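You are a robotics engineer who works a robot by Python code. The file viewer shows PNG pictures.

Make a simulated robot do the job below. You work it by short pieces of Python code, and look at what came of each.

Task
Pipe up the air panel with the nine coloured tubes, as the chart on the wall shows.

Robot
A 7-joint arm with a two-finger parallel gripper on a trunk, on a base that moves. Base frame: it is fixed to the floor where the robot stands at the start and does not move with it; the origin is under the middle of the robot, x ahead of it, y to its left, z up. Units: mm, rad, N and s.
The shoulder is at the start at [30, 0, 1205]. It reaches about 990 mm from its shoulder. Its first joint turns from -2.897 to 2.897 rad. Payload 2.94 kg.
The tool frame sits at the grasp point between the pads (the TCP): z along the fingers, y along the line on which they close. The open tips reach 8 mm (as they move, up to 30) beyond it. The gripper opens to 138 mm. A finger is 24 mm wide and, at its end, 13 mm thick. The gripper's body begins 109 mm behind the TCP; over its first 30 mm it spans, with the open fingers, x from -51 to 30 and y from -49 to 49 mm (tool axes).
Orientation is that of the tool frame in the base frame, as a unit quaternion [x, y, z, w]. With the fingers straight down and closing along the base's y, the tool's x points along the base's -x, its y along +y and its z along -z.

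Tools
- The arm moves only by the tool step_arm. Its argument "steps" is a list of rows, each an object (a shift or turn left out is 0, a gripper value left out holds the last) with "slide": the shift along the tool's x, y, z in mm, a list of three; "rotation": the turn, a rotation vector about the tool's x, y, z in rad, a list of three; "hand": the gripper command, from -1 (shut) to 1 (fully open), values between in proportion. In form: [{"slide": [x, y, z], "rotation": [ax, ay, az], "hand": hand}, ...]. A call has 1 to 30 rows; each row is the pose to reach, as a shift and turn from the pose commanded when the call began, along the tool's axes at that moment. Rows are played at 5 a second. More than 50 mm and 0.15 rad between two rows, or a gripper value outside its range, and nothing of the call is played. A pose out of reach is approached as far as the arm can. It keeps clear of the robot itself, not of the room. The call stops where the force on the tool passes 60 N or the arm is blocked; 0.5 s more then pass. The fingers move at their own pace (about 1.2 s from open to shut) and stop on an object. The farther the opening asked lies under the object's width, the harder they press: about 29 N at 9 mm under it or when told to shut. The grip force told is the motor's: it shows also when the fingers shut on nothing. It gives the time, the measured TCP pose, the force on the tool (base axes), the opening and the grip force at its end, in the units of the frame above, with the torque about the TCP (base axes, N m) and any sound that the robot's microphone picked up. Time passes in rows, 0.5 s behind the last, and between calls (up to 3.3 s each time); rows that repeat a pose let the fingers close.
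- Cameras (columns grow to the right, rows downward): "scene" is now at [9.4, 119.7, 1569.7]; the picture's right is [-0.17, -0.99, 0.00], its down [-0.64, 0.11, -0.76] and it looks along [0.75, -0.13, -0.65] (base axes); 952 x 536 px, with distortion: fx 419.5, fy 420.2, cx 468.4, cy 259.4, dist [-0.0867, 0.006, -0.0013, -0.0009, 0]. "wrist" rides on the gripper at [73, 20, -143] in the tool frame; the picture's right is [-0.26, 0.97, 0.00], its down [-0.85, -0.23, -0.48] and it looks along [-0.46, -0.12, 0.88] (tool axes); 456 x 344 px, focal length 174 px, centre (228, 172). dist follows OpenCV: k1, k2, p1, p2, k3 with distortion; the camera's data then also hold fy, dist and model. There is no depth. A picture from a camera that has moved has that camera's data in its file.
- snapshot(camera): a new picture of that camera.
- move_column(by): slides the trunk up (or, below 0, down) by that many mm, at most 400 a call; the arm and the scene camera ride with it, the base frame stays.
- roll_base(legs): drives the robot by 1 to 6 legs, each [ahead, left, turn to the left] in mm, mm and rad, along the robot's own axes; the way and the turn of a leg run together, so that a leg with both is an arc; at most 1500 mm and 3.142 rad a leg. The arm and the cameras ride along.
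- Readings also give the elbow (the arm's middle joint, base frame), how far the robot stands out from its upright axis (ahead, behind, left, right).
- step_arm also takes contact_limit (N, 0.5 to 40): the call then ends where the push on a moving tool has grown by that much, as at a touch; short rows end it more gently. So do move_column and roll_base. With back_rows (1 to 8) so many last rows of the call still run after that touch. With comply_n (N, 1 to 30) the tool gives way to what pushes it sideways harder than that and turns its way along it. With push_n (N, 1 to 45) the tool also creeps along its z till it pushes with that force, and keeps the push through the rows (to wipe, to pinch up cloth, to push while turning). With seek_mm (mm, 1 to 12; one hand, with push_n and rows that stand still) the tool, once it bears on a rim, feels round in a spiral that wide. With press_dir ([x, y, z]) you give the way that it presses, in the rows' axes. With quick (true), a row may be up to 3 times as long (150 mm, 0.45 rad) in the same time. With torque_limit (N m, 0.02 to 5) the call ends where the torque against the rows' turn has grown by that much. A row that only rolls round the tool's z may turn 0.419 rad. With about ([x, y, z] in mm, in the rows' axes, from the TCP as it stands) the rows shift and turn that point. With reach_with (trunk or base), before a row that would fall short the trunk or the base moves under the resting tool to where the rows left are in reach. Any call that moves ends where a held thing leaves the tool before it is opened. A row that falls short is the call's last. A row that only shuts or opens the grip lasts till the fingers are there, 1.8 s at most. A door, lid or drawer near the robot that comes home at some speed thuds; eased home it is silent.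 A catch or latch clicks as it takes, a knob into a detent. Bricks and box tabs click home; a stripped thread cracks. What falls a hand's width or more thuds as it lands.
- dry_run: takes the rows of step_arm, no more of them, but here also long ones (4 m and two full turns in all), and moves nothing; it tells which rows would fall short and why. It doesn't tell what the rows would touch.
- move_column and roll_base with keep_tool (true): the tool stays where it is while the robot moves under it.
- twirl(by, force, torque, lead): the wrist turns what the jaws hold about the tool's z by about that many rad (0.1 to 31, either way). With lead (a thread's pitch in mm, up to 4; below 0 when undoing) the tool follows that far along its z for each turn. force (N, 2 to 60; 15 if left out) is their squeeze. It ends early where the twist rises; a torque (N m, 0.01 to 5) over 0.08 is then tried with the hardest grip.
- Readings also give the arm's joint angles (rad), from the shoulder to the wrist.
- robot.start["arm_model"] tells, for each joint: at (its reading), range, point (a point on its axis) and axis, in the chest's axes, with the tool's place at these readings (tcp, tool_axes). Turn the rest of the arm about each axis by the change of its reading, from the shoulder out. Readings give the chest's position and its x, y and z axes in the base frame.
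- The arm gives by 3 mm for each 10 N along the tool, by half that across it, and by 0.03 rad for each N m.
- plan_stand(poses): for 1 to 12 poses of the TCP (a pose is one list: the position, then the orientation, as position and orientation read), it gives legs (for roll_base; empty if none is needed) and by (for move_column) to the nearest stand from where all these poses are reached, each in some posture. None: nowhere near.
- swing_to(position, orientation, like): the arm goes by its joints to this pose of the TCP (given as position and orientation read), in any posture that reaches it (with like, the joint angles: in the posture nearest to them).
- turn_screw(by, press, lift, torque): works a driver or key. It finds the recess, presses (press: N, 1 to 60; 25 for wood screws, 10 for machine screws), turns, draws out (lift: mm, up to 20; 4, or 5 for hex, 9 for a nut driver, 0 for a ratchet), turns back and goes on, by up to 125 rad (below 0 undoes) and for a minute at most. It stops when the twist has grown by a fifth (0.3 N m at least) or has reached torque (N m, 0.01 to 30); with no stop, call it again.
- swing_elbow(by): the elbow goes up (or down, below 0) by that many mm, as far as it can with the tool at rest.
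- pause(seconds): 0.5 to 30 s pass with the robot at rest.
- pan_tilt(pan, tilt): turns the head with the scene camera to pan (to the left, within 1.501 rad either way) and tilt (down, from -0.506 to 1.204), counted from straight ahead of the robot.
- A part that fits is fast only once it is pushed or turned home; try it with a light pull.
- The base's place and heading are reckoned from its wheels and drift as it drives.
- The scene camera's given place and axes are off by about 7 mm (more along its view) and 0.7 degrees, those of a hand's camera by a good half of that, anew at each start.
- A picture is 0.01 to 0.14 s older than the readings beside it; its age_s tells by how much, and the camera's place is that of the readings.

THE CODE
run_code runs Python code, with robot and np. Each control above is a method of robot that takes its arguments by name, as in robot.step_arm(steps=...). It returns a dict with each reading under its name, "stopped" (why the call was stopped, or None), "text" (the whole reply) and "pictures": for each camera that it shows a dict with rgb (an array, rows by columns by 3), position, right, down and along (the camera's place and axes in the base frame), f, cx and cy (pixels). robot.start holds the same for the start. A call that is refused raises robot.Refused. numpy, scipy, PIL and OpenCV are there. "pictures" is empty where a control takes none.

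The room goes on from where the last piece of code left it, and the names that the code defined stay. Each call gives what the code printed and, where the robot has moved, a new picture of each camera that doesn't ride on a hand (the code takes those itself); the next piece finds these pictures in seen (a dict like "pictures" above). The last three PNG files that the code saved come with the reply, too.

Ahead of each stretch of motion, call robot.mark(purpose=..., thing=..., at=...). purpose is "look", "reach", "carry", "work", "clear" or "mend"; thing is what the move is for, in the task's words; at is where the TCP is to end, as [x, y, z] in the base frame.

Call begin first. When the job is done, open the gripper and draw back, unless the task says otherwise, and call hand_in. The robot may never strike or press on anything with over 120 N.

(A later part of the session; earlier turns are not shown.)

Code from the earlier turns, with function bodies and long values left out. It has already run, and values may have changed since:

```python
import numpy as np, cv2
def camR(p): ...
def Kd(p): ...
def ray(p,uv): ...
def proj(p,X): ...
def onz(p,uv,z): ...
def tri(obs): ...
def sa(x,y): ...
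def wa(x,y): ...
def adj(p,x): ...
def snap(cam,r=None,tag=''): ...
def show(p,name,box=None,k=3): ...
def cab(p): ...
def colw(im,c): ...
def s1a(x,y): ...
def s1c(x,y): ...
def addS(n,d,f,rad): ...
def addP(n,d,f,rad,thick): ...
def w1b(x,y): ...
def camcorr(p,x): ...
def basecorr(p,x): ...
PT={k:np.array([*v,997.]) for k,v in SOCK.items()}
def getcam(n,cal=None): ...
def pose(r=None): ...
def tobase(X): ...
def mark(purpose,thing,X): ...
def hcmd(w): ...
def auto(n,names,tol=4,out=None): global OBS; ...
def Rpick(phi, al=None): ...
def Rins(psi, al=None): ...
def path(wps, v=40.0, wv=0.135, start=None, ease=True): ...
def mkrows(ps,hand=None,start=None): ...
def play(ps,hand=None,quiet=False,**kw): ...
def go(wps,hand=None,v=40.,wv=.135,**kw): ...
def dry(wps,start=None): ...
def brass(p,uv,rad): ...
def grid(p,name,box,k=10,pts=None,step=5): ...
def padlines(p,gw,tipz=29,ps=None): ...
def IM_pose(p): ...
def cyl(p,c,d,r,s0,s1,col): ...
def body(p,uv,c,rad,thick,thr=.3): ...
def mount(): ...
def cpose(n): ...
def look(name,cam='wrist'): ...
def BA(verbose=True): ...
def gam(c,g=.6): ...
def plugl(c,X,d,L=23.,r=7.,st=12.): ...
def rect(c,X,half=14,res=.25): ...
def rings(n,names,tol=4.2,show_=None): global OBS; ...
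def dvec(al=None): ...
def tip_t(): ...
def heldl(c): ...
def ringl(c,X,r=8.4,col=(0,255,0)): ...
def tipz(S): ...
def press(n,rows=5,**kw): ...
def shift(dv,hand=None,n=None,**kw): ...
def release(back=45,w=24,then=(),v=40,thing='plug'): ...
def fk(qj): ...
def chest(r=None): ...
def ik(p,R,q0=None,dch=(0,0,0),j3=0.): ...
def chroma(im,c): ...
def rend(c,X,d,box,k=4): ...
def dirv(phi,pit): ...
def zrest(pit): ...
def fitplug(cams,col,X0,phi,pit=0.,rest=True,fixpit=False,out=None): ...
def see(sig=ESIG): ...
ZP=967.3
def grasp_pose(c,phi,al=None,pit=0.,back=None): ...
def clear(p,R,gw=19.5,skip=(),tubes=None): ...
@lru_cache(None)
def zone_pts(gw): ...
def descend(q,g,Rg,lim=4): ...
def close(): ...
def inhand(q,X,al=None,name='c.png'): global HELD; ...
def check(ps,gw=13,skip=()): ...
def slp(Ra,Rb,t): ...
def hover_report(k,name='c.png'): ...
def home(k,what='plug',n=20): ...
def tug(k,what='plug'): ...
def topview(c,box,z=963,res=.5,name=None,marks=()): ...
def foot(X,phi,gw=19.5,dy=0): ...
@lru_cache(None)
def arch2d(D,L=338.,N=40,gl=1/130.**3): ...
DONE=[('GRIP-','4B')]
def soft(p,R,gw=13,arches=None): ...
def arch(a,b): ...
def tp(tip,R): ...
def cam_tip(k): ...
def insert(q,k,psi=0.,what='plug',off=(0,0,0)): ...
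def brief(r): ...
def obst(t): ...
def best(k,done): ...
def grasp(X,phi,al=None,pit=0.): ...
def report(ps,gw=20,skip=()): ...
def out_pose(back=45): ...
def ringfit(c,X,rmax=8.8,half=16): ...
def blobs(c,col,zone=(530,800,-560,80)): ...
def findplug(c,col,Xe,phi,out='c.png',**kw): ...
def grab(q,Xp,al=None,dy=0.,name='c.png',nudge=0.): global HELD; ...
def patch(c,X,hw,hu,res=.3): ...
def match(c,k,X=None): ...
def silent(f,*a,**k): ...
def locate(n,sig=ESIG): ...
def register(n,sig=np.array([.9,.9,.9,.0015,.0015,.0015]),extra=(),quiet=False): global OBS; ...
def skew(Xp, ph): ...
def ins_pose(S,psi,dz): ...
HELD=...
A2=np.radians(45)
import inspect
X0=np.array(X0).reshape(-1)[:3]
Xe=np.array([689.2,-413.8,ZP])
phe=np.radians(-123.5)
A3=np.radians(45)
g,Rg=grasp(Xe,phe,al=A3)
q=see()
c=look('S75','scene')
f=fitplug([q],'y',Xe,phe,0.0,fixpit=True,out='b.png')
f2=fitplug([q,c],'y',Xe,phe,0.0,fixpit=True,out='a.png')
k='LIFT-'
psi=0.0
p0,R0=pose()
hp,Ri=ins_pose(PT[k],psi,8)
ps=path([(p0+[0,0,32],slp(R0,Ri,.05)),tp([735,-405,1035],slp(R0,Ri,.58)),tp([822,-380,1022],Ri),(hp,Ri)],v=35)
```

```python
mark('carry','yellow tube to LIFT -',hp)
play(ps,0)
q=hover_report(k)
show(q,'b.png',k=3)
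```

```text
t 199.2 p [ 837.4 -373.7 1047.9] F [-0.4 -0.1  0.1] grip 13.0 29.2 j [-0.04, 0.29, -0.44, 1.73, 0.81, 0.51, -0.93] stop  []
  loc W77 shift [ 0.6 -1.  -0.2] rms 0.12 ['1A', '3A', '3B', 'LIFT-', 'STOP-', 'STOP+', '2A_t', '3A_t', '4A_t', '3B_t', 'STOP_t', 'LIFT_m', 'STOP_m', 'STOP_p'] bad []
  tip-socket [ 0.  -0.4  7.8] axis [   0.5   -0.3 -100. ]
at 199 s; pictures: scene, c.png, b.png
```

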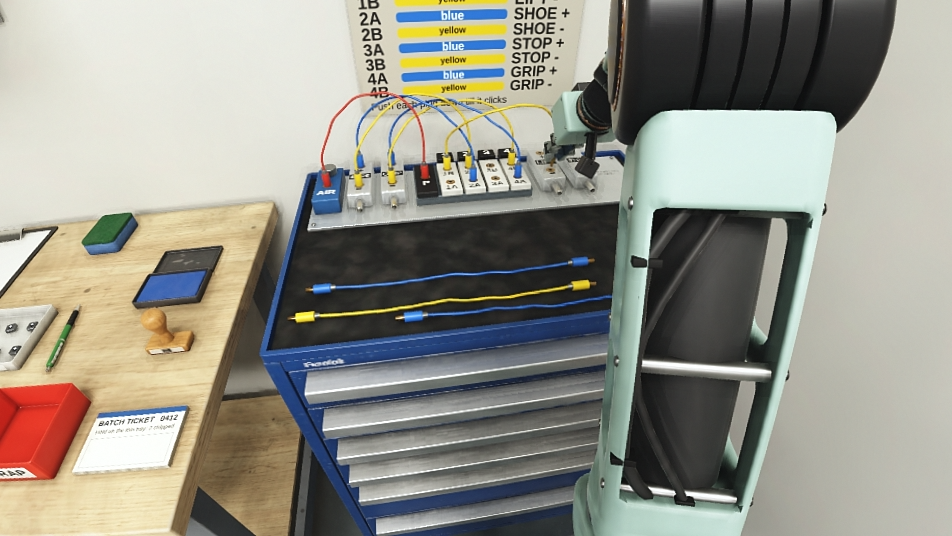

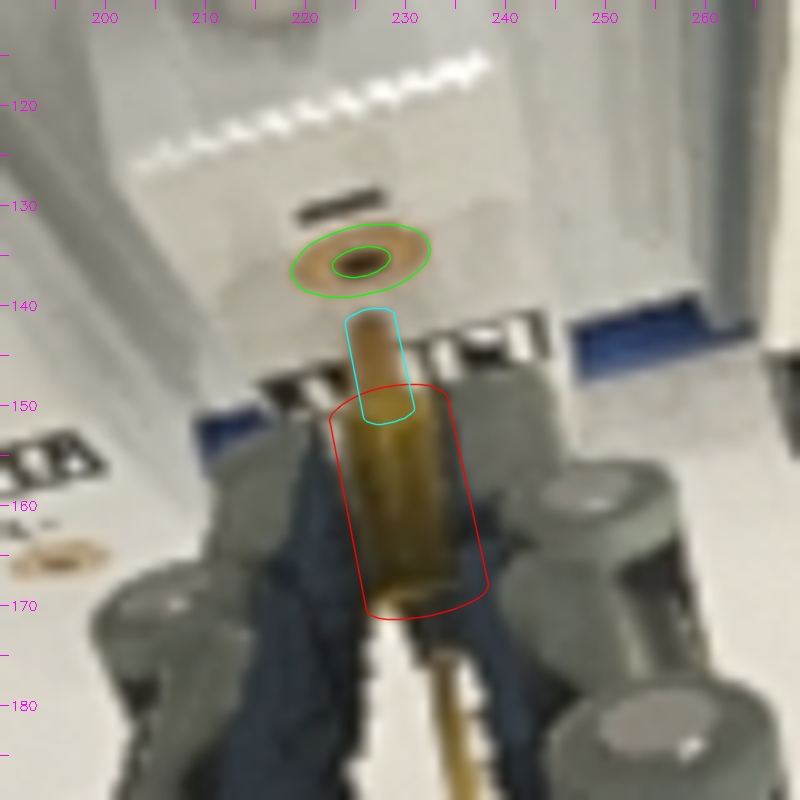

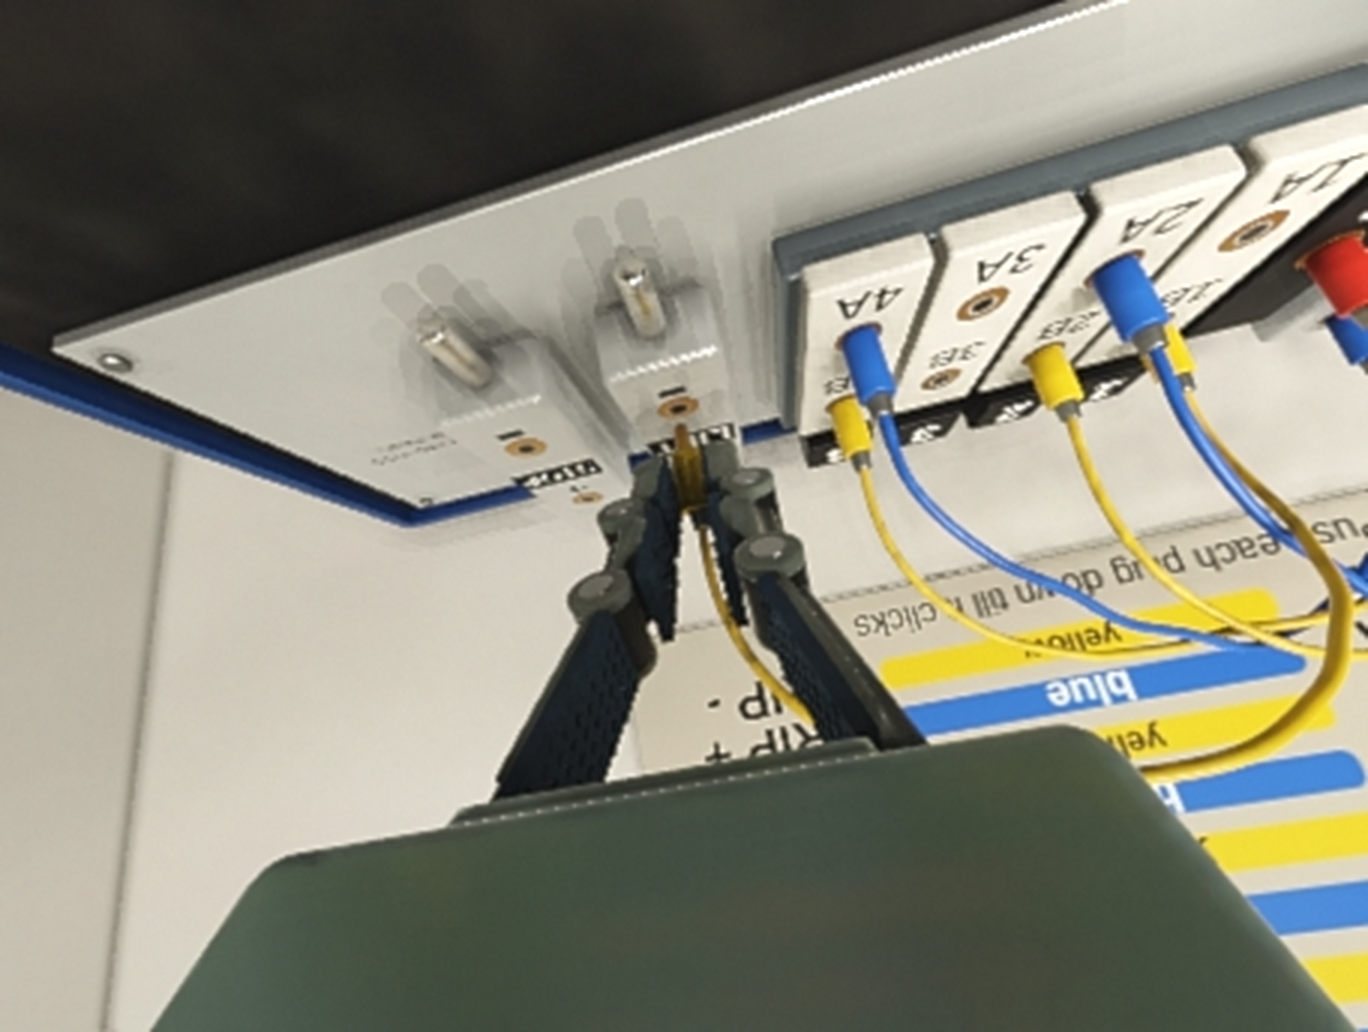

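```python
HELD['c'][1]=-0.2
r=insert(q,k,psi,'yellow plug')
q=see(); show(q,'b.png',box=(150,90,310,210),k=7)
```

```text
t 200.9 p [ 837.5 -371.8 1032.4] F [ 1.1 -0.6  0.8] grip 13.0 28.8 j [-0.06, 0.31, -0.46, 1.75, 0.87, 0.48, -0.98] stop stopped in row 5: the force on the tool changed by as much as was aske []
  loc W78 shift [ 0.5 -0.2 -0.6] rms 0.14 ['1A', '3A', '3B', 'LIFT-', 'STOP-', '2A_t', '3A_t', '4A_t', '3B_t', 'STOP_t', 'LIFT_m', 'STOP_m'] bad []
  cam tip [-0.3  0.1 -5.7]  reading [-1.1  3.2 -6.6]
t 202.6 p [ 837.1 -373.6 1027.2] F [-1.   2.1 18.5] grip 13.0 29.2 j [-0.02, 0.31, -0.41, 1.78, 0.94, 0.44, -1.06] stop  ['mean force: [-0.97, 0.59, 12.27]', 'heard: snap']
  tip [ -0.4   1.2 -11.3]
t 203.3 p [ 838.  -374.1 1027.1] F [ 0.1 -2.  -5.7] grip 13.0 28.7 j [-0.05, 0.32, -0.45, 1.75, 0.85, 0.48, -0.96] stop  []
  tip [ -1.    0.8 -12.2] Fz -5.7
HOLDS
  loc W79 shift [ 0.3  0.7 -0.4] rms 0.13 ['1A', '3A', '3B', 'STOP-', '2A_t', '3A_t', '4A_t', '3B_t', 'LIFT_m', 'STOP_m'] bad []
at 203 s; pictures: scene, b.png
```

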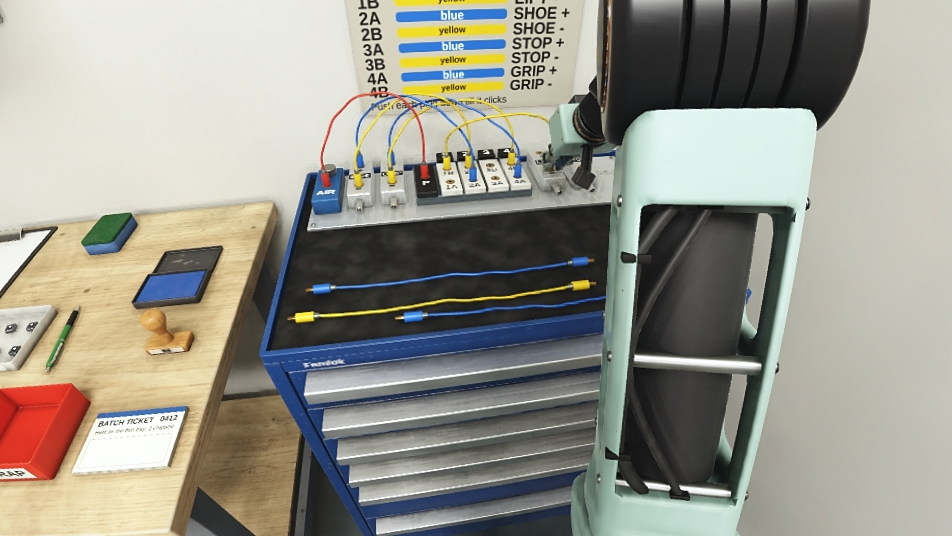

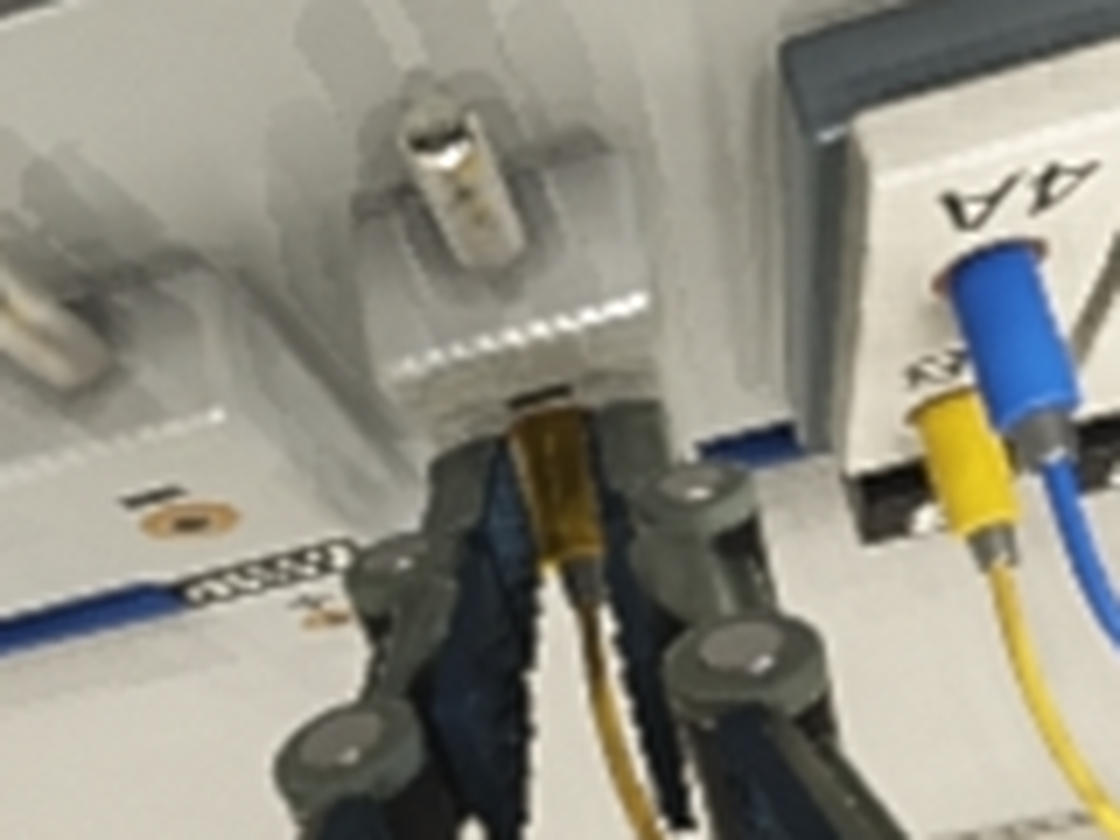

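```python
DONE.append(('1B','LIFT-'))
c=look('S79','scene')
show(c,'a.png',box=(400,80,640,220),k=6)
show(q,'b.png',k=3)
fB6L=fitplug([c],'b',np.array([629,35,ZP]),np.radians(90),0.0,fixpit=True,out='c.png')
fB6R=fitplug([c],'b',np.array([627,-350,ZP]),np.radians(-90),0.0,fixpit=True)
fY8L=fitplug([c],'y',np.array([579,53,ZP]),np.radians(90),0.0,fixpit=True)
fY8R=fitplug([c],'y',np.array([578.7,-333.7,ZP]),np.radians(-90),0.0,fixpit=True)
fB9L=fitplug([c],'b',np.array([558,-92,ZP]),np.radians(90),0.0,fixpit=True)
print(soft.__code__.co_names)
```

```text
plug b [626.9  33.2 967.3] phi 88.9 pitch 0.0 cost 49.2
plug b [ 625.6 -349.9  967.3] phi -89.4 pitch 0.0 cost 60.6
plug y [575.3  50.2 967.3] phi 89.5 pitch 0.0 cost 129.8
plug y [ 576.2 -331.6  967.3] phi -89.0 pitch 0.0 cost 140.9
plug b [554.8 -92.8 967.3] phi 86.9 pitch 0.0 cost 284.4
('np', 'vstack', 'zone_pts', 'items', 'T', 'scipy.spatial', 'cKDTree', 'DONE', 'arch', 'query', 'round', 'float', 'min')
at 203 s; pictures: a.png, b.png, c.png
```

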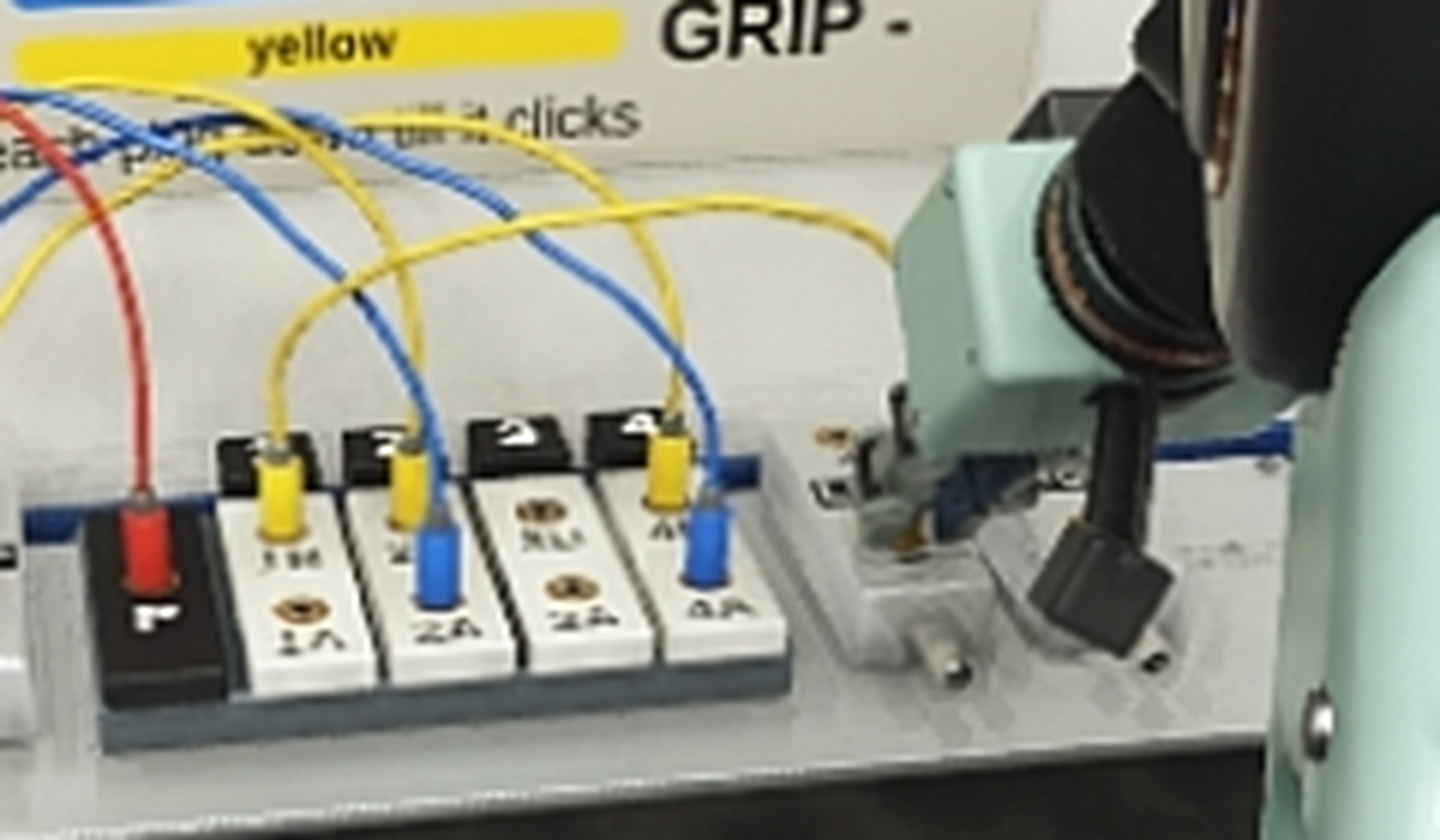

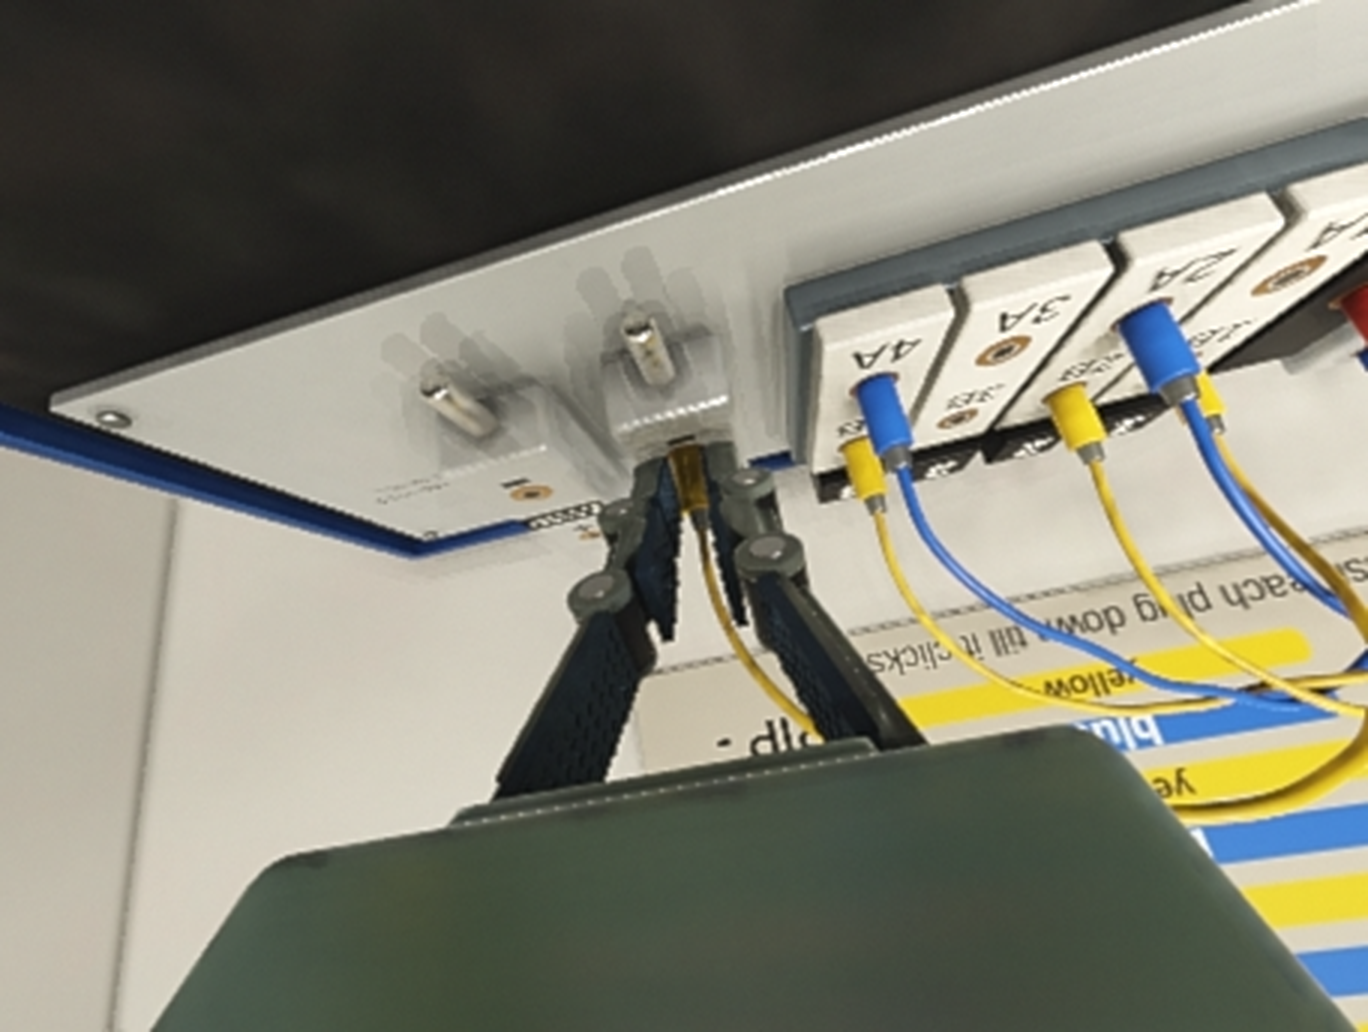

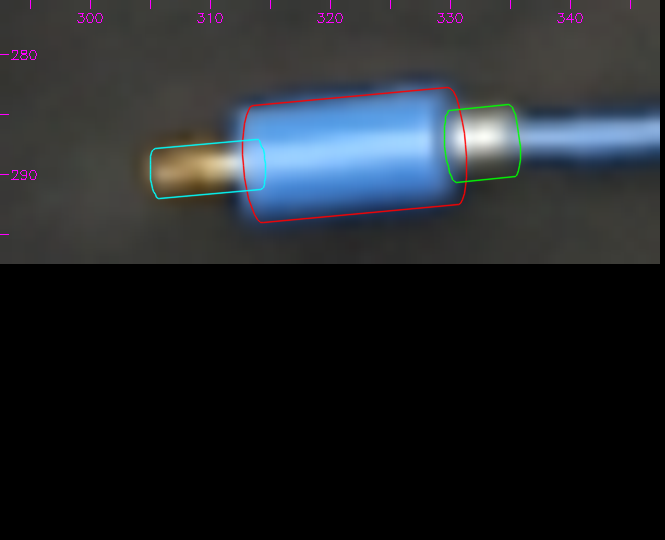

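```python
def rays(cam,px):
    px=np.atleast_2d(np.array(px,float))
    a=np.array([np.array(onz(cam,p[None],900.)).reshape(-1)[:3] for p in px])
    o=np.array(cam['position'],float)
    d=a-o; d/=np.linalg.norm(d,axis=1)[:,None]
    al=np.array(cam['along']); d*=np.sign(d@al)[:,None]
    return o,d
def dens(px,n=30):
    px=np.array(px,float); out=[]
    for a,b in zip(px[:-1],px[1:]):
        out+= [a+(b-a)*t for t in np.linspace(0,1,n,endpoint=False)]
    return np.array(out+[px[-1]])
def tri_curve(c1,px1,c2,px2):
    o1,d1=rays(c1,px1); o2,d2=rays(c2,dens(px2))
    res=[]
    for d in d1:
        best=None
        for e in d2:
            A=np.c_[d,-e]; t=np.linalg.lstsq(A,o2-o1,rcond=None)[0]
            if t.min()<0: continue
            P1=o1+t[0]*d; P2=o2+t[1]*e; err=np.linalg.norm(P1-P2)
            if best is None or err<best[0]: best=(err,(P1+P2)/2)
        res.append(best)
    return res
sp=np.array([(280,430),(278,370),(305,315),(350,285),(420,252),(500,230),(600,213),(720,203),(810,215),(880,248)])/6+[400,80]
wp=np.array([(1218,435),(1240,480),(1290,540),(1345,600),(1366,660),(1366,720),(1340,765),(1290,795),(1230,810),(1180,810)])/3
for e in tri_curve(q,wp,c,sp): print(np.round(e[0],1),np.round(e[1]))
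wp=np.array([(705,535),(715,600),(745,665),(780,705),(815,733)])/3
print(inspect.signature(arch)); A_=arch('1B','LIFT-'); print(np.round(A_[::len(A_)//12]))
```

```text
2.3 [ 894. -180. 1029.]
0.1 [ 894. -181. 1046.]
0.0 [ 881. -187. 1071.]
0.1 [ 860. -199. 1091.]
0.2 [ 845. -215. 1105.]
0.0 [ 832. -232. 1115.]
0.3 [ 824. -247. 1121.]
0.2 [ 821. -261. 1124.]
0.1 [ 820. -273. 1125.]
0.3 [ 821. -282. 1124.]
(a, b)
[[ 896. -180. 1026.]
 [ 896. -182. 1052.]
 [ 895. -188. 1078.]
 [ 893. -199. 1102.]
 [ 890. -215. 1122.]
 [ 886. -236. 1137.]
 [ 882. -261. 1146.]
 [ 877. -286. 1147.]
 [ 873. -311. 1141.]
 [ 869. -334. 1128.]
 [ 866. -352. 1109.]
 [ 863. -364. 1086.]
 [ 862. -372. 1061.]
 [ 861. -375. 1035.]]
at 203 s; pictures: none, as the robot has not moved
```

```python
_arch0=arch
OVR={}
def arch(a,b):
    return OVR[(a,b)] if (a,b) in OVR else _arch0(a,b)
def dens3(P,n=8):
    P=np.array(P,float); return np.array([a+(b-a)*t for a,b in zip(P[:-1],P[1:]) for t in np.linspace(0,1,n,endpoint=False)])
OVR[('1B','LIFT-')]=dens3([(896,-180,1026),(894,-181,1046),(881,-187,1071),(860,-199,1091),(845,-215,1105),(832,-232,1115),(821,-261,1124),(821,-282,1124),(828,-315,1120),(840,-345,1105),(853,-366,1075),(861,-375,1035)])
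Xn=np.array([628,34,ZP]); ph=np.radians(89.2)
g,Rg=grasp(Xn,ph,al=A2)
out,R=out_pose(55)
ps=path([(out,R),(np.array([735,-310,1095.]),slp(R,Rg,.22)),(np.array([660,-120,1085.]),slp(R,Rg,.75)),(g+[0,-6,42],Rg),(g+[0,0,21],Rg)],v=45)
for a,b in ps: print(np.round(a), np.round(b[:,2],2))
report(ps)
print(robot.dry_run(steps=mkrows(ps[:30]))['text'])
for pd in (-40,-30,-20,-10,0):
    for dz in (8,-11.5):
        hp_,Ri_=ins_pose(PT['1A'],np.radians(pd),dz)
        print(pd,dz,{a:round(b) for a,b in soft(hp_,Ri_).items()}, ik(hp_,Ri_)); check([(hp_,Ri_)])
```

```text
[ 820. -374. 1050.] [ 0.7 -0.  -0.7]
[ 792. -373. 1074.] [ 0.7 -0.  -0.7]
[ 770. -358. 1085.] [ 0.6  0.  -0.8]
[ 750. -334. 1092.] [ 0.6  0.  -0.8]
[ 735. -310. 1095.] [ 0.5  0.1 -0.9]
[ 723. -289. 1095.] [ 0.4  0.1 -0.9]
[ 712. -267. 1094.] [ 0.4  0.1 -0.9]
[ 702. -245. 1094.] [ 0.3  0.2 -0.9]
[ 693. -222. 1093.] [ 0.2  0.2 -0.9]
[ 685. -199. 1091.] [ 0.2  0.3 -0.9]
[ 677. -174. 1089.] [ 0.1  0.3 -0.9]
[ 668. -147. 1087.] [ 0.1  0.4 -0.9]
[ 660. -119. 1085.] [ 0.1  0.5 -0.9]
[ 649.  -84. 1079.] [ 0.   0.5 -0.8]
[ 638.  -44. 1066.] [ 0.   0.6 -0.8]
[ 630.   -8. 1048.] [ 0.   0.7 -0.8]
[ 628.   10. 1029.] [ 0.   0.7 -0.7]
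[ 628.   15. 1010.] [ 0.   0.7 -0.7]
  clear {'tip': (16.4, 'LIFT-'), 'finger': (35.3, 'top'), 'body': (86.9, 'top'), 'cam': (107.9, 'top'), 'wrist': (135.7, 'top')}
  soft [13, 33, 50, 58, 66, 75, 84, 96, 108, 121, 127, 130, 139, 151, 162, 168, 164, 160]
every row is in reach
-40 8 {'GRIP-/4B': 41, '4A/GRIP+': 76, '2B/SHOE-': 52, '2A/SHOE+': 23, 'AIR/P': 20, '1B/LIFT-': 32} ([-0.37, 0.4, -0.0, 1.53, -0.86, 0.97, 1.5], 0.0)
  clear {'tip': (22.5, '2A'), 'finger': (28.8, 'P'), 'body': (105.2, 'GRIP-'), 'cam': (103.5, 'top'), 'wrist': (164.4, 'SHOE-')}
-40 -11.5 {'GRIP-/4B': 44, '4A/GRIP+': 88, '2B/SHOE-': 50, '2A/SHOE+': 25, 'AIR/P': 19, '1B/LIFT-': 35} ([-0.37, 0.42, -0.0, 1.57, -0.88, 0.94, 1.54], 0.0)
  clear {'tip': (3.8, 'valves'), 'finger': (19.7, 'P'), 'body': (92.3, 'GRIP-'), 'cam': (84.0, 'top'), 'wrist': (151.9, 'SHOE-')}
-30 8 {'GRIP-/4B': 50, '4A/GRIP+': 81, '2B/SHOE-': 56, '2A/SHOE+': 21, 'AIR/P': 24, '1B/LIFT-': 35} ([-0.33, 0.32, -0.0, 1.65, -0.85, 0.79, 1.36], 0.0)
  clear {'tip': (20.7, '2A'), 'finger': (34.4, 'P'), 'body': (118.9, 'GRIP-'), 'cam': (103.5, 'top'), 'wrist': (172.8, 'top')}
-30 -11.5 {'GRIP-/4B': 56, '4A/GRIP+': 94, '2B/SHOE-': 57, '2A/SHOE+': 23, 'AIR/P': 24, '1B/LIFT-': 37} ([-0.33, 0.34, -0.0, 1.69, -0.89, 0.76, 1.42], 0.0)
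  clear {'tip': (3.8, 'valves'), 'finger': (23.6, 'valves'), 'body': (106.4, 'GRIP-'), 'cam': (84.0, 'top'), 'wrist': (153.3, 'top')}
-20 8 {'GRIP-/4B': 57, '4A/GRIP+': 82, '2B/SHOE-': 53, '2A/SHOE+': 20, 'AIR/P': 29, '1B/LIFT-': 39} ([-0.27, 0.25, -0.0, 1.75, -0.8, 0.62, 1.17], 0.0)
  clear {'tip': (19.9, '2A'), 'finger': (39.4, 'P'), 'body': (128.9, 'valves'), 'cam': (103.5, 'top'), 'wrist': (172.8, 'top')}
-20 -11.5 {'GRIP-/4B': 66, '4A/GRIP+': 95, '2B/SHOE-': 55, '2A/SHOE+': 23, 'AIR/P': 29, '1B/LIFT-': 41} ([-0.27, 0.27, -0.0, 1.78, -0.85, 0.58, 1.24], 0.0)
  clear {'tip': (3.8, 'valves'), 'finger': (23.6, 'valves'), 'body': (113.4, 'valves'), 'cam': (84.0, 'top'), 'wrist': (153.3, 'top')}
-10 8 {'GRIP-/4B': 63, '4A/GRIP+': 78, '2B/SHOE-': 50, '2A/SHOE+': 20, 'AIR/P': 28, '1B/LIFT-': 41} ([-0.2, 0.21, -0.0, 1.81, -0.64, 0.46, 0.86], 0.0)
  clear {'tip': (19.4, '2A'), 'finger': (35.4, '2A'), 'body': (135.0, 'valves'), 'cam': (103.5, 'top'), 'wrist': (172.8, 'top')}
-10 -11.5 {'GRIP-/4B': 72, '4A/GRIP+': 90, '2B/SHOE-': 52, '2A/SHOE+': 22, 'AIR/P': 30, '1B/LIFT-': 43} ([-0.2, 0.23, -0.0, 1.84, -0.71, 0.41, 0.94], 0.0)
  clear {'tip': (3.8, 'valves'), 'finger': (23.3, '2A'), 'body': (115.9, 'top'), 'cam': (84.0, 'top'), 'wrist': (153.3, 'top')}
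0 8 {'GRIP-/4B': 68, '4A/GRIP+': 73, '2B/SHOE-': 48, '2A/SHOE+': 16, 'AIR/P': 29, '1B/LIFT-': 41} ([-0.11, 0.18, -0.0, 1.84, -0.25, 0.35, 0.32], 0.0)
  clear {'tip': (17.7, '2A'), 'finger': (30.8, '2A'), 'body': (135.4, 'top'), 'cam': (103.5, 'top'), 'wrist': (172.8, 'top')}
0 -11.5 {'GRIP-/4B': 78, '4A/GRIP+': 85, '2B/SHOE-': 49, '2A/SHOE+': 17, 'AIR/P': 31, '1B/LIFT-': 44} ([-0.11, 0.2, -0.0, 1.88, -0.3, 0.29, 0.37], 0.0)
  clear {'tip': (3.8, 'valves'), 'finger': (18.6, '2A'), 'body': (115.9, 'top'), 'cam': (84.0, 'top'), 'wrist': (153.3, 'top')}
at 203 s; pictures: scene
```

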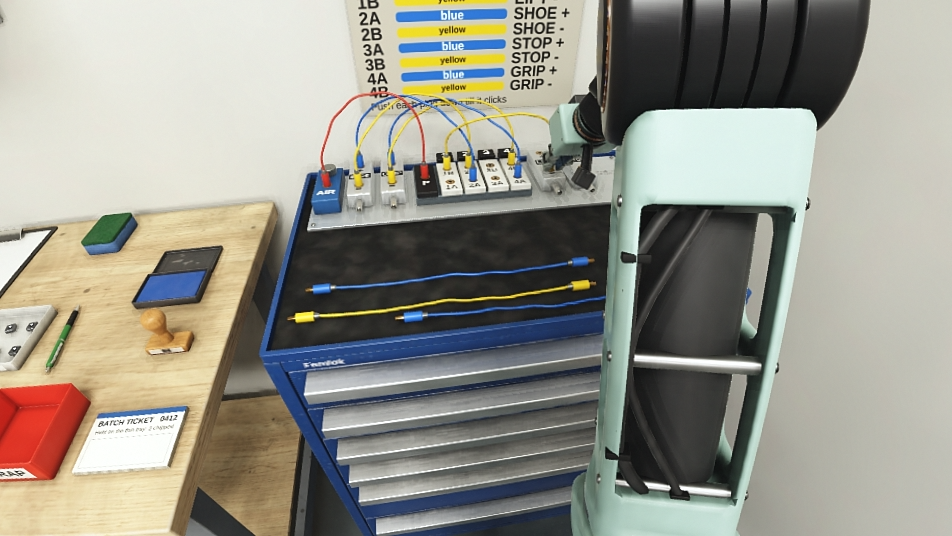

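```python
release(thing='yellow plug in LIFT -',w=21)
mark('reach','blue tube',g)
play(ps,20.5)
q=see(); show(q,'b.png',k=3)
f=fitplug([q],'b',Xn,ph,0.0,fixpit=True,out='c.png'); print(f, np.degrees(f[1]))
```

```text
t 208.8 p [ 629.3   14.8 1012.7] F [ 0.3 -0.6 -0.5] grip 20.8 0.1 j [-0.5, 0.22, -0.44, 1.92, 0.99, 1.17, 1.18] stop  []
  loc W80 shift [0. 0. 0.] rms None [] bad []
plug b [629.   33.5 967.3] phi 88.9 pitch 0.0 cost 107.8
(array([629. ,  33.5, 967.3]), np.float64(1.551371270215674), 0.0) 88.8870262412077
at 209 s; pictures: scene, b.png, c.png
```

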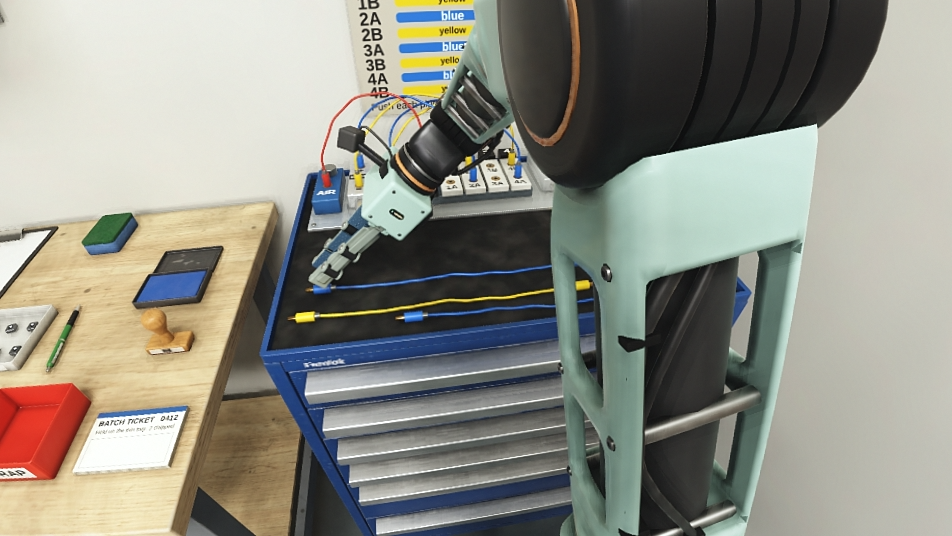

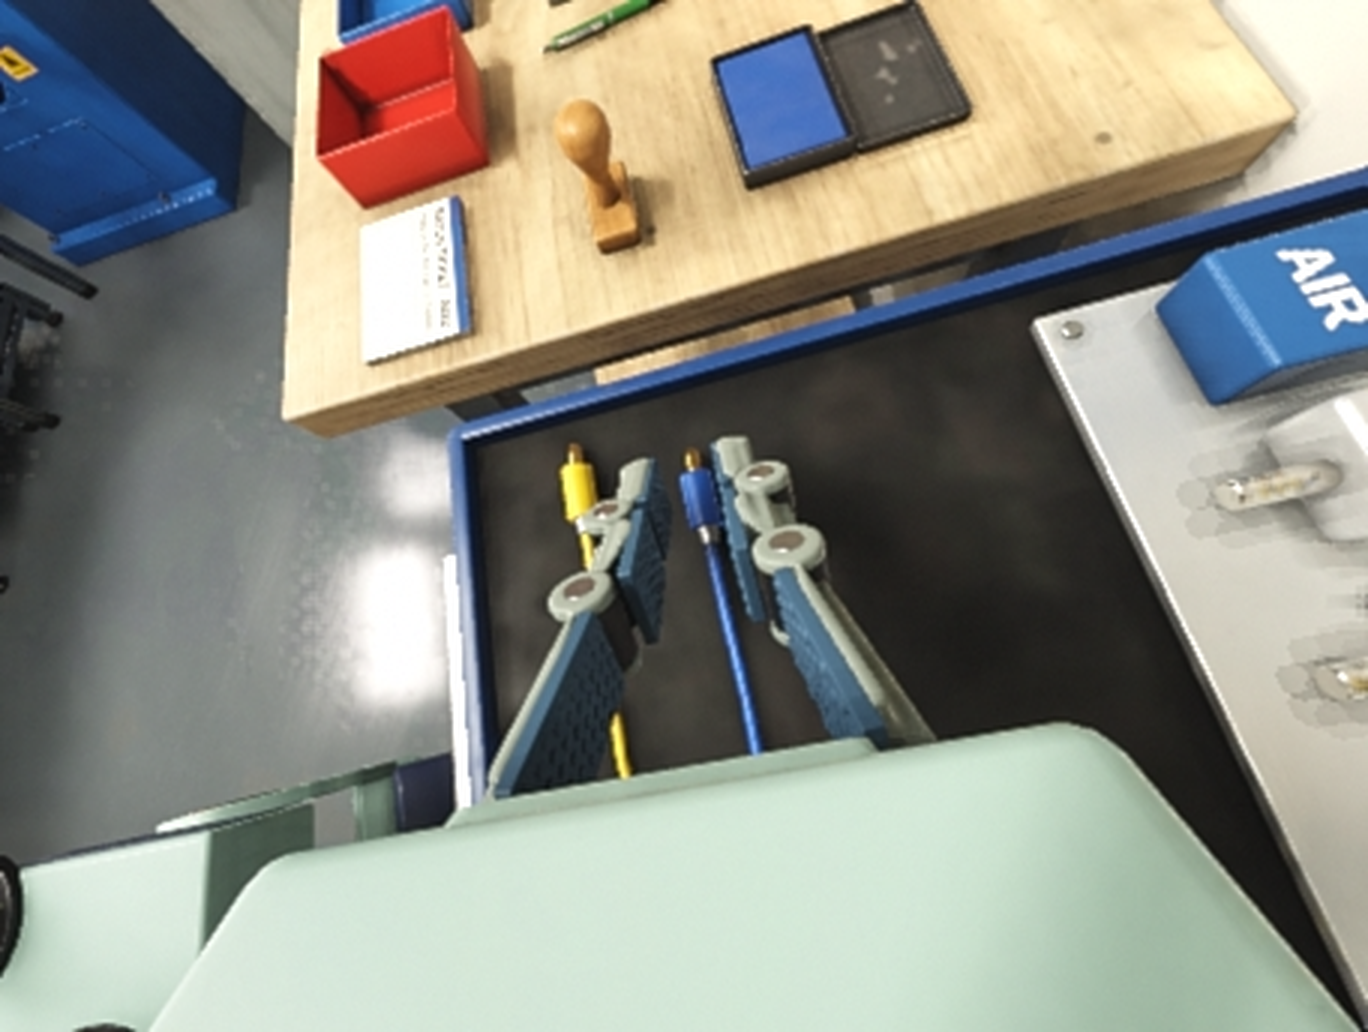

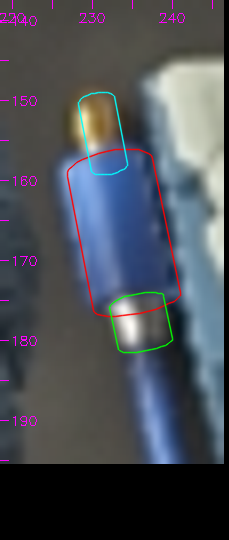

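```python
f=(np.array([628.3,33.5,ZP]),np.radians(90.0),0.0)
r=grab(q,f,al=A2,name='b.png')
print(HELD)
k='1A'; psi=np.radians(-14)
p0,R0=pose()
hp,Ri=ins_pose(PT[k],psi,8)
ps=path([(p0+[2,-3,32],slp(R0,Ri,.05)),tp([700,-20,1035],slp(R0,Ri,.5)),tp([775,-120,1028],slp(R0,Ri,.9)),tp([820,-168,1015],Ri),(hp,Ri)],v=35)
for a,b in ps: print(np.round(a), np.round(a+b@tip_t()), np.round(b[:,2],2))
report(ps)
print(robot.dry_run(steps=mkrows(ps[:30]))['text'])
```

```text
t 210.1 p [627.7  14.9 988.4] F [-0.6  0.6  3.6] grip 20.8 0.1 j [-0.49, 0.26, -0.43, 1.95, 1.03, 1.14, 1.1] stop  []
  off [-0.6  0.5 -0. ]
t 211.3 p [627.7  15.4 989.2] F [-2.4  0.4  2.8] grip 12.8 28.5 j [-0.49, 0.26, -0.43, 1.95, 1.02, 1.15, 1.11] stop  ['mean force: [-0.8, 0.08, 3.18]']
  loc W81 shift [0. 0. 0.] rms None [] bad []
  in hand d,h,y 20.2 -20.9 0.8
  h used -22.6
GRIPPED
{'c': array([-1.2,  0. , 30.8]), 'd': array([0.7, 0. , 0.7])}
[ 629.   14. 1012.] [628.  57. 988.] [ 0.   0.7 -0.7]
[ 633.    9. 1033.] [ 632.   50. 1005.] [ 0.   0.6 -0.8]
[ 642.    2. 1049.] [ 640.   40. 1016.] [ 0.   0.5 -0.8]
[ 654.   -6. 1061.] [ 651.   28. 1025.] [ 0.1  0.5 -0.9]
[ 668.  -15. 1071.] [ 665.   15. 1031.] [ 0.1  0.4 -0.9]
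[ 682.  -26. 1077.] [ 680.    1. 1035.] [ 0.1  0.3 -0.9]
[ 695.  -36. 1080.] [ 695.  -14. 1035.] [ 0.2  0.2 -1. ]
[ 706.  -47. 1080.] [ 708.  -30. 1034.] [ 0.3  0.1 -1. ]
[ 715.  -59. 1080.] [ 720.  -46. 1032.] [ 0.3  0.1 -0.9]
[ 725.  -72. 1079.] [ 732.  -63. 1031.] [ 0.4 -0.  -0.9]
[ 735.  -87. 1078.] [ 745.  -82. 1030.] [ 0.5 -0.1 -0.9]
[ 747. -104. 1076.] [ 761. -103. 1029.] [ 0.5 -0.1 -0.8]
[ 762. -124. 1074.] [ 780. -126. 1027.] [ 0.6 -0.1 -0.8]
[ 787. -153. 1064.] [ 808. -158. 1019.] [ 0.7 -0.2 -0.7]
[ 810. -169. 1054.] [ 832. -175. 1009.] [ 0.7 -0.2 -0.7]
[ 824. -175. 1048.] [ 846. -180. 1003.] [ 0.7 -0.2 -0.7]
  clear {'tip': (16.5, '2A'), 'finger': (36.8, '2A'), 'body': (93.2, 'top'), 'cam': (104.3, 'top'), 'wrist': (143.0, 'top')}
  soft [161, 175, 171, 161, 152, 145, 134, 124, 116, 104, 92, 81, 70, 48, 24, 16]
every row is in reach
at 211 s; pictures: scene, b.png
```

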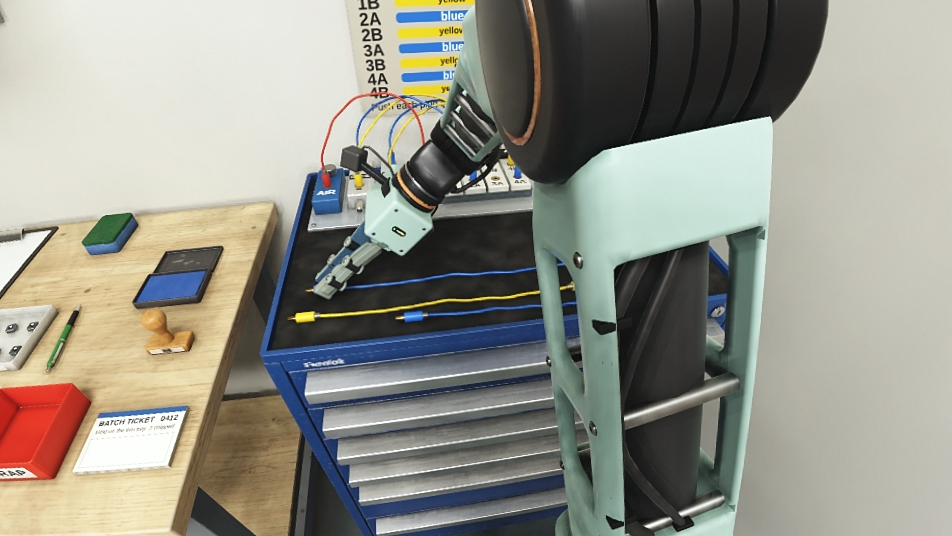

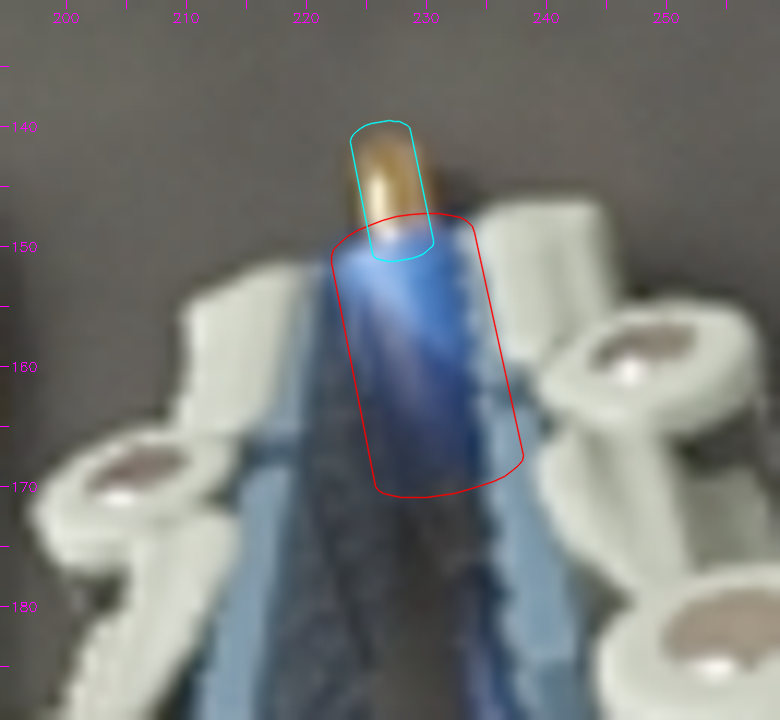

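```python
mark('carry','blue tube to 1A',hp)
play(ps,0)
q=hover_report(k)
show(q,'b.png',k=3)
```

```text
t 215.0 p [ 824.5 -175.3 1046.4] F [-0.4 -0.4 -0.6] grip 12.8 29.0 j [-0.64, 0.24, -0.48, 1.8, -0.5, 0.45, 0.84] stop  []
  loc W82 shift [ 0.8 -0.5 -0.4] rms 0.11 ['1A', '3A', 'SHOE_t', 'SHOE_m', 'GRIP_m', 'P_t', '1A_t', '2A_t', '3A_t', '4A_t', 'LIFT_m'] bad []
  tip-socket [ 0.9 -0.5  6.8] axis [   0.3   -0.5 -100. ]
at 215 s; pictures: scene, c.png, b.png
```

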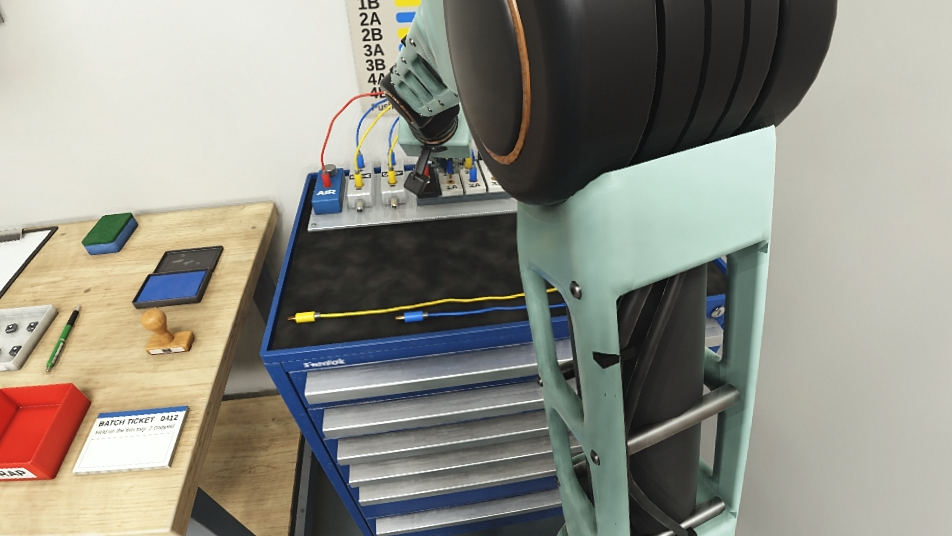

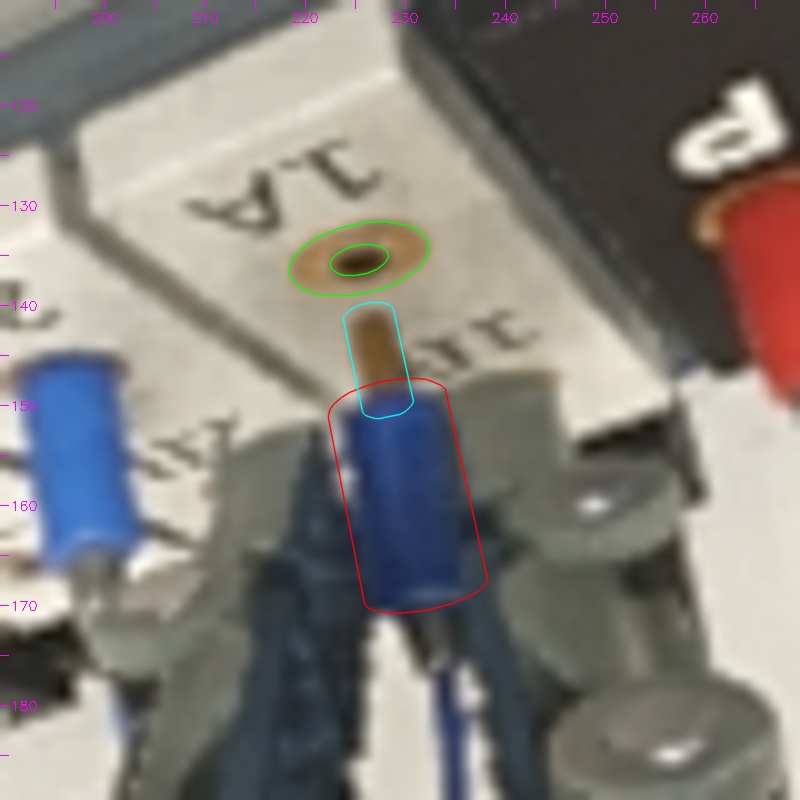

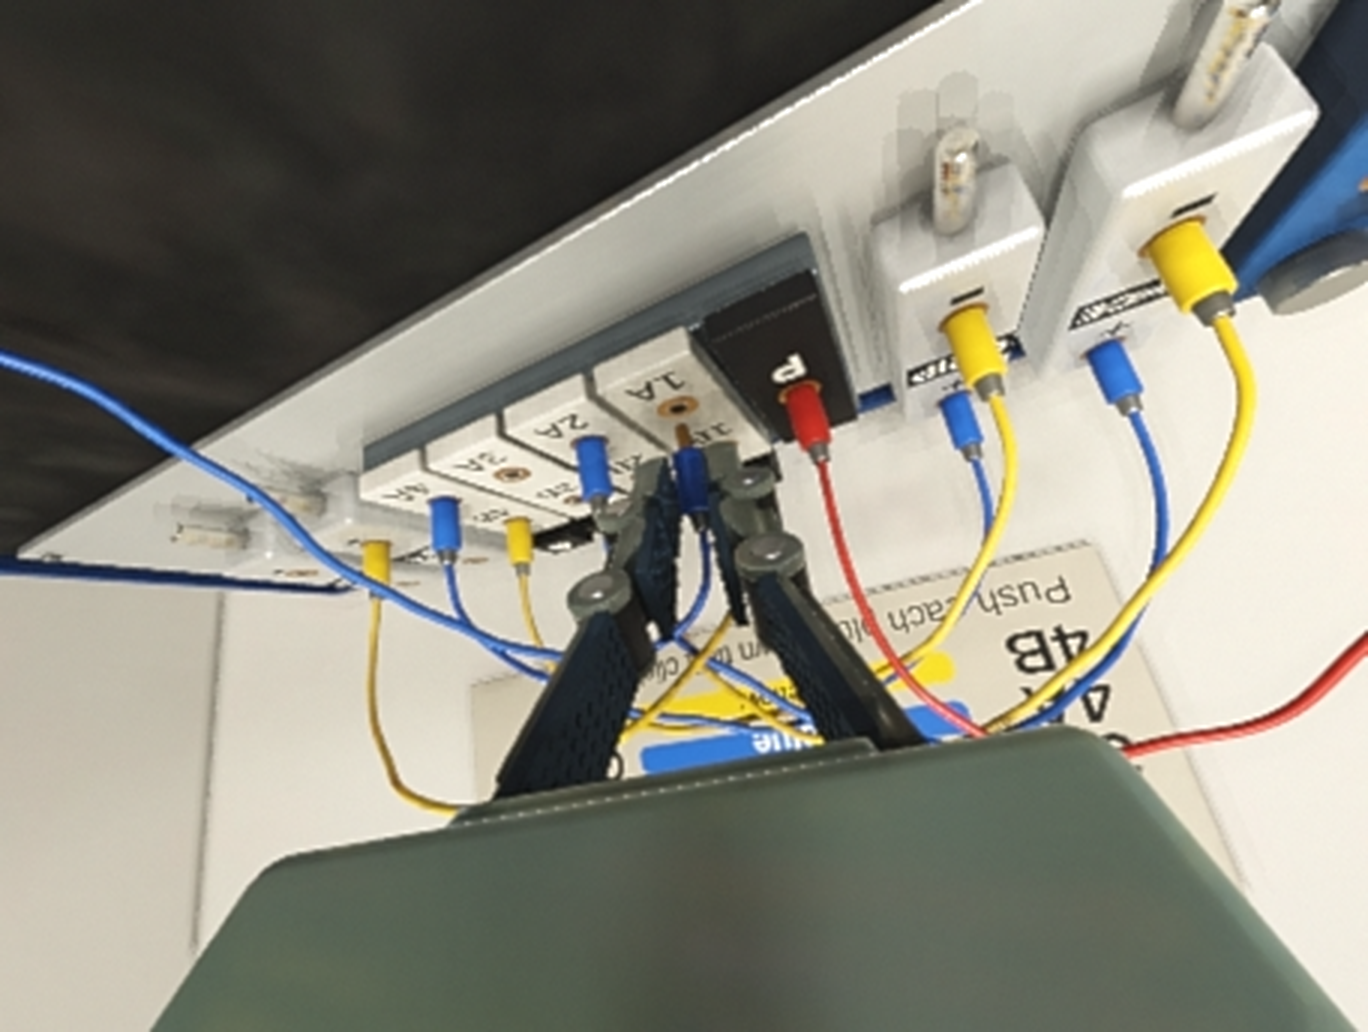

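```python
HELD['c']=HELD['c']-0.6*HELD['d']; HELD['c'][1]=0.1
r=insert(q,k,psi,'blue plug')
q=see(); show(q,'b.png',k=3)
```

```text
t 216.4 p [ 822.3 -174.9 1039.4] F [ 1.4 -0.5  1.3] grip 12.8 29.1 j [-0.65, 0.25, -0.49, 1.82, -0.51, 0.43, 0.87] stop stopped in row 5: the force on the tool changed by as much as was aske []
  loc W83 shift [-0.7  0.  -0.6] rms 0.13 ['1A', '3A', 'SHOE_t', 'SHOE_m', 'GRIP_m', 'P_t', '1A_t', '3A_t', '4A_t', 'LIFT_m'] bad []
  cam tip [-0.9 -0.7 -0.6]  reading [-1.2 -0.3  0.4]
NOT IN
  loc W84 shift [-0.7  0.  -0.6] rms 0.12 ['1A', '3A', 'SHOE_t', 'SHOE_m', 'GRIP_m', 'P_t', '1A_t', '3A_t', '4A_t', 'LIFT_m'] bad []
at 216 s; pictures: scene, b.png
```

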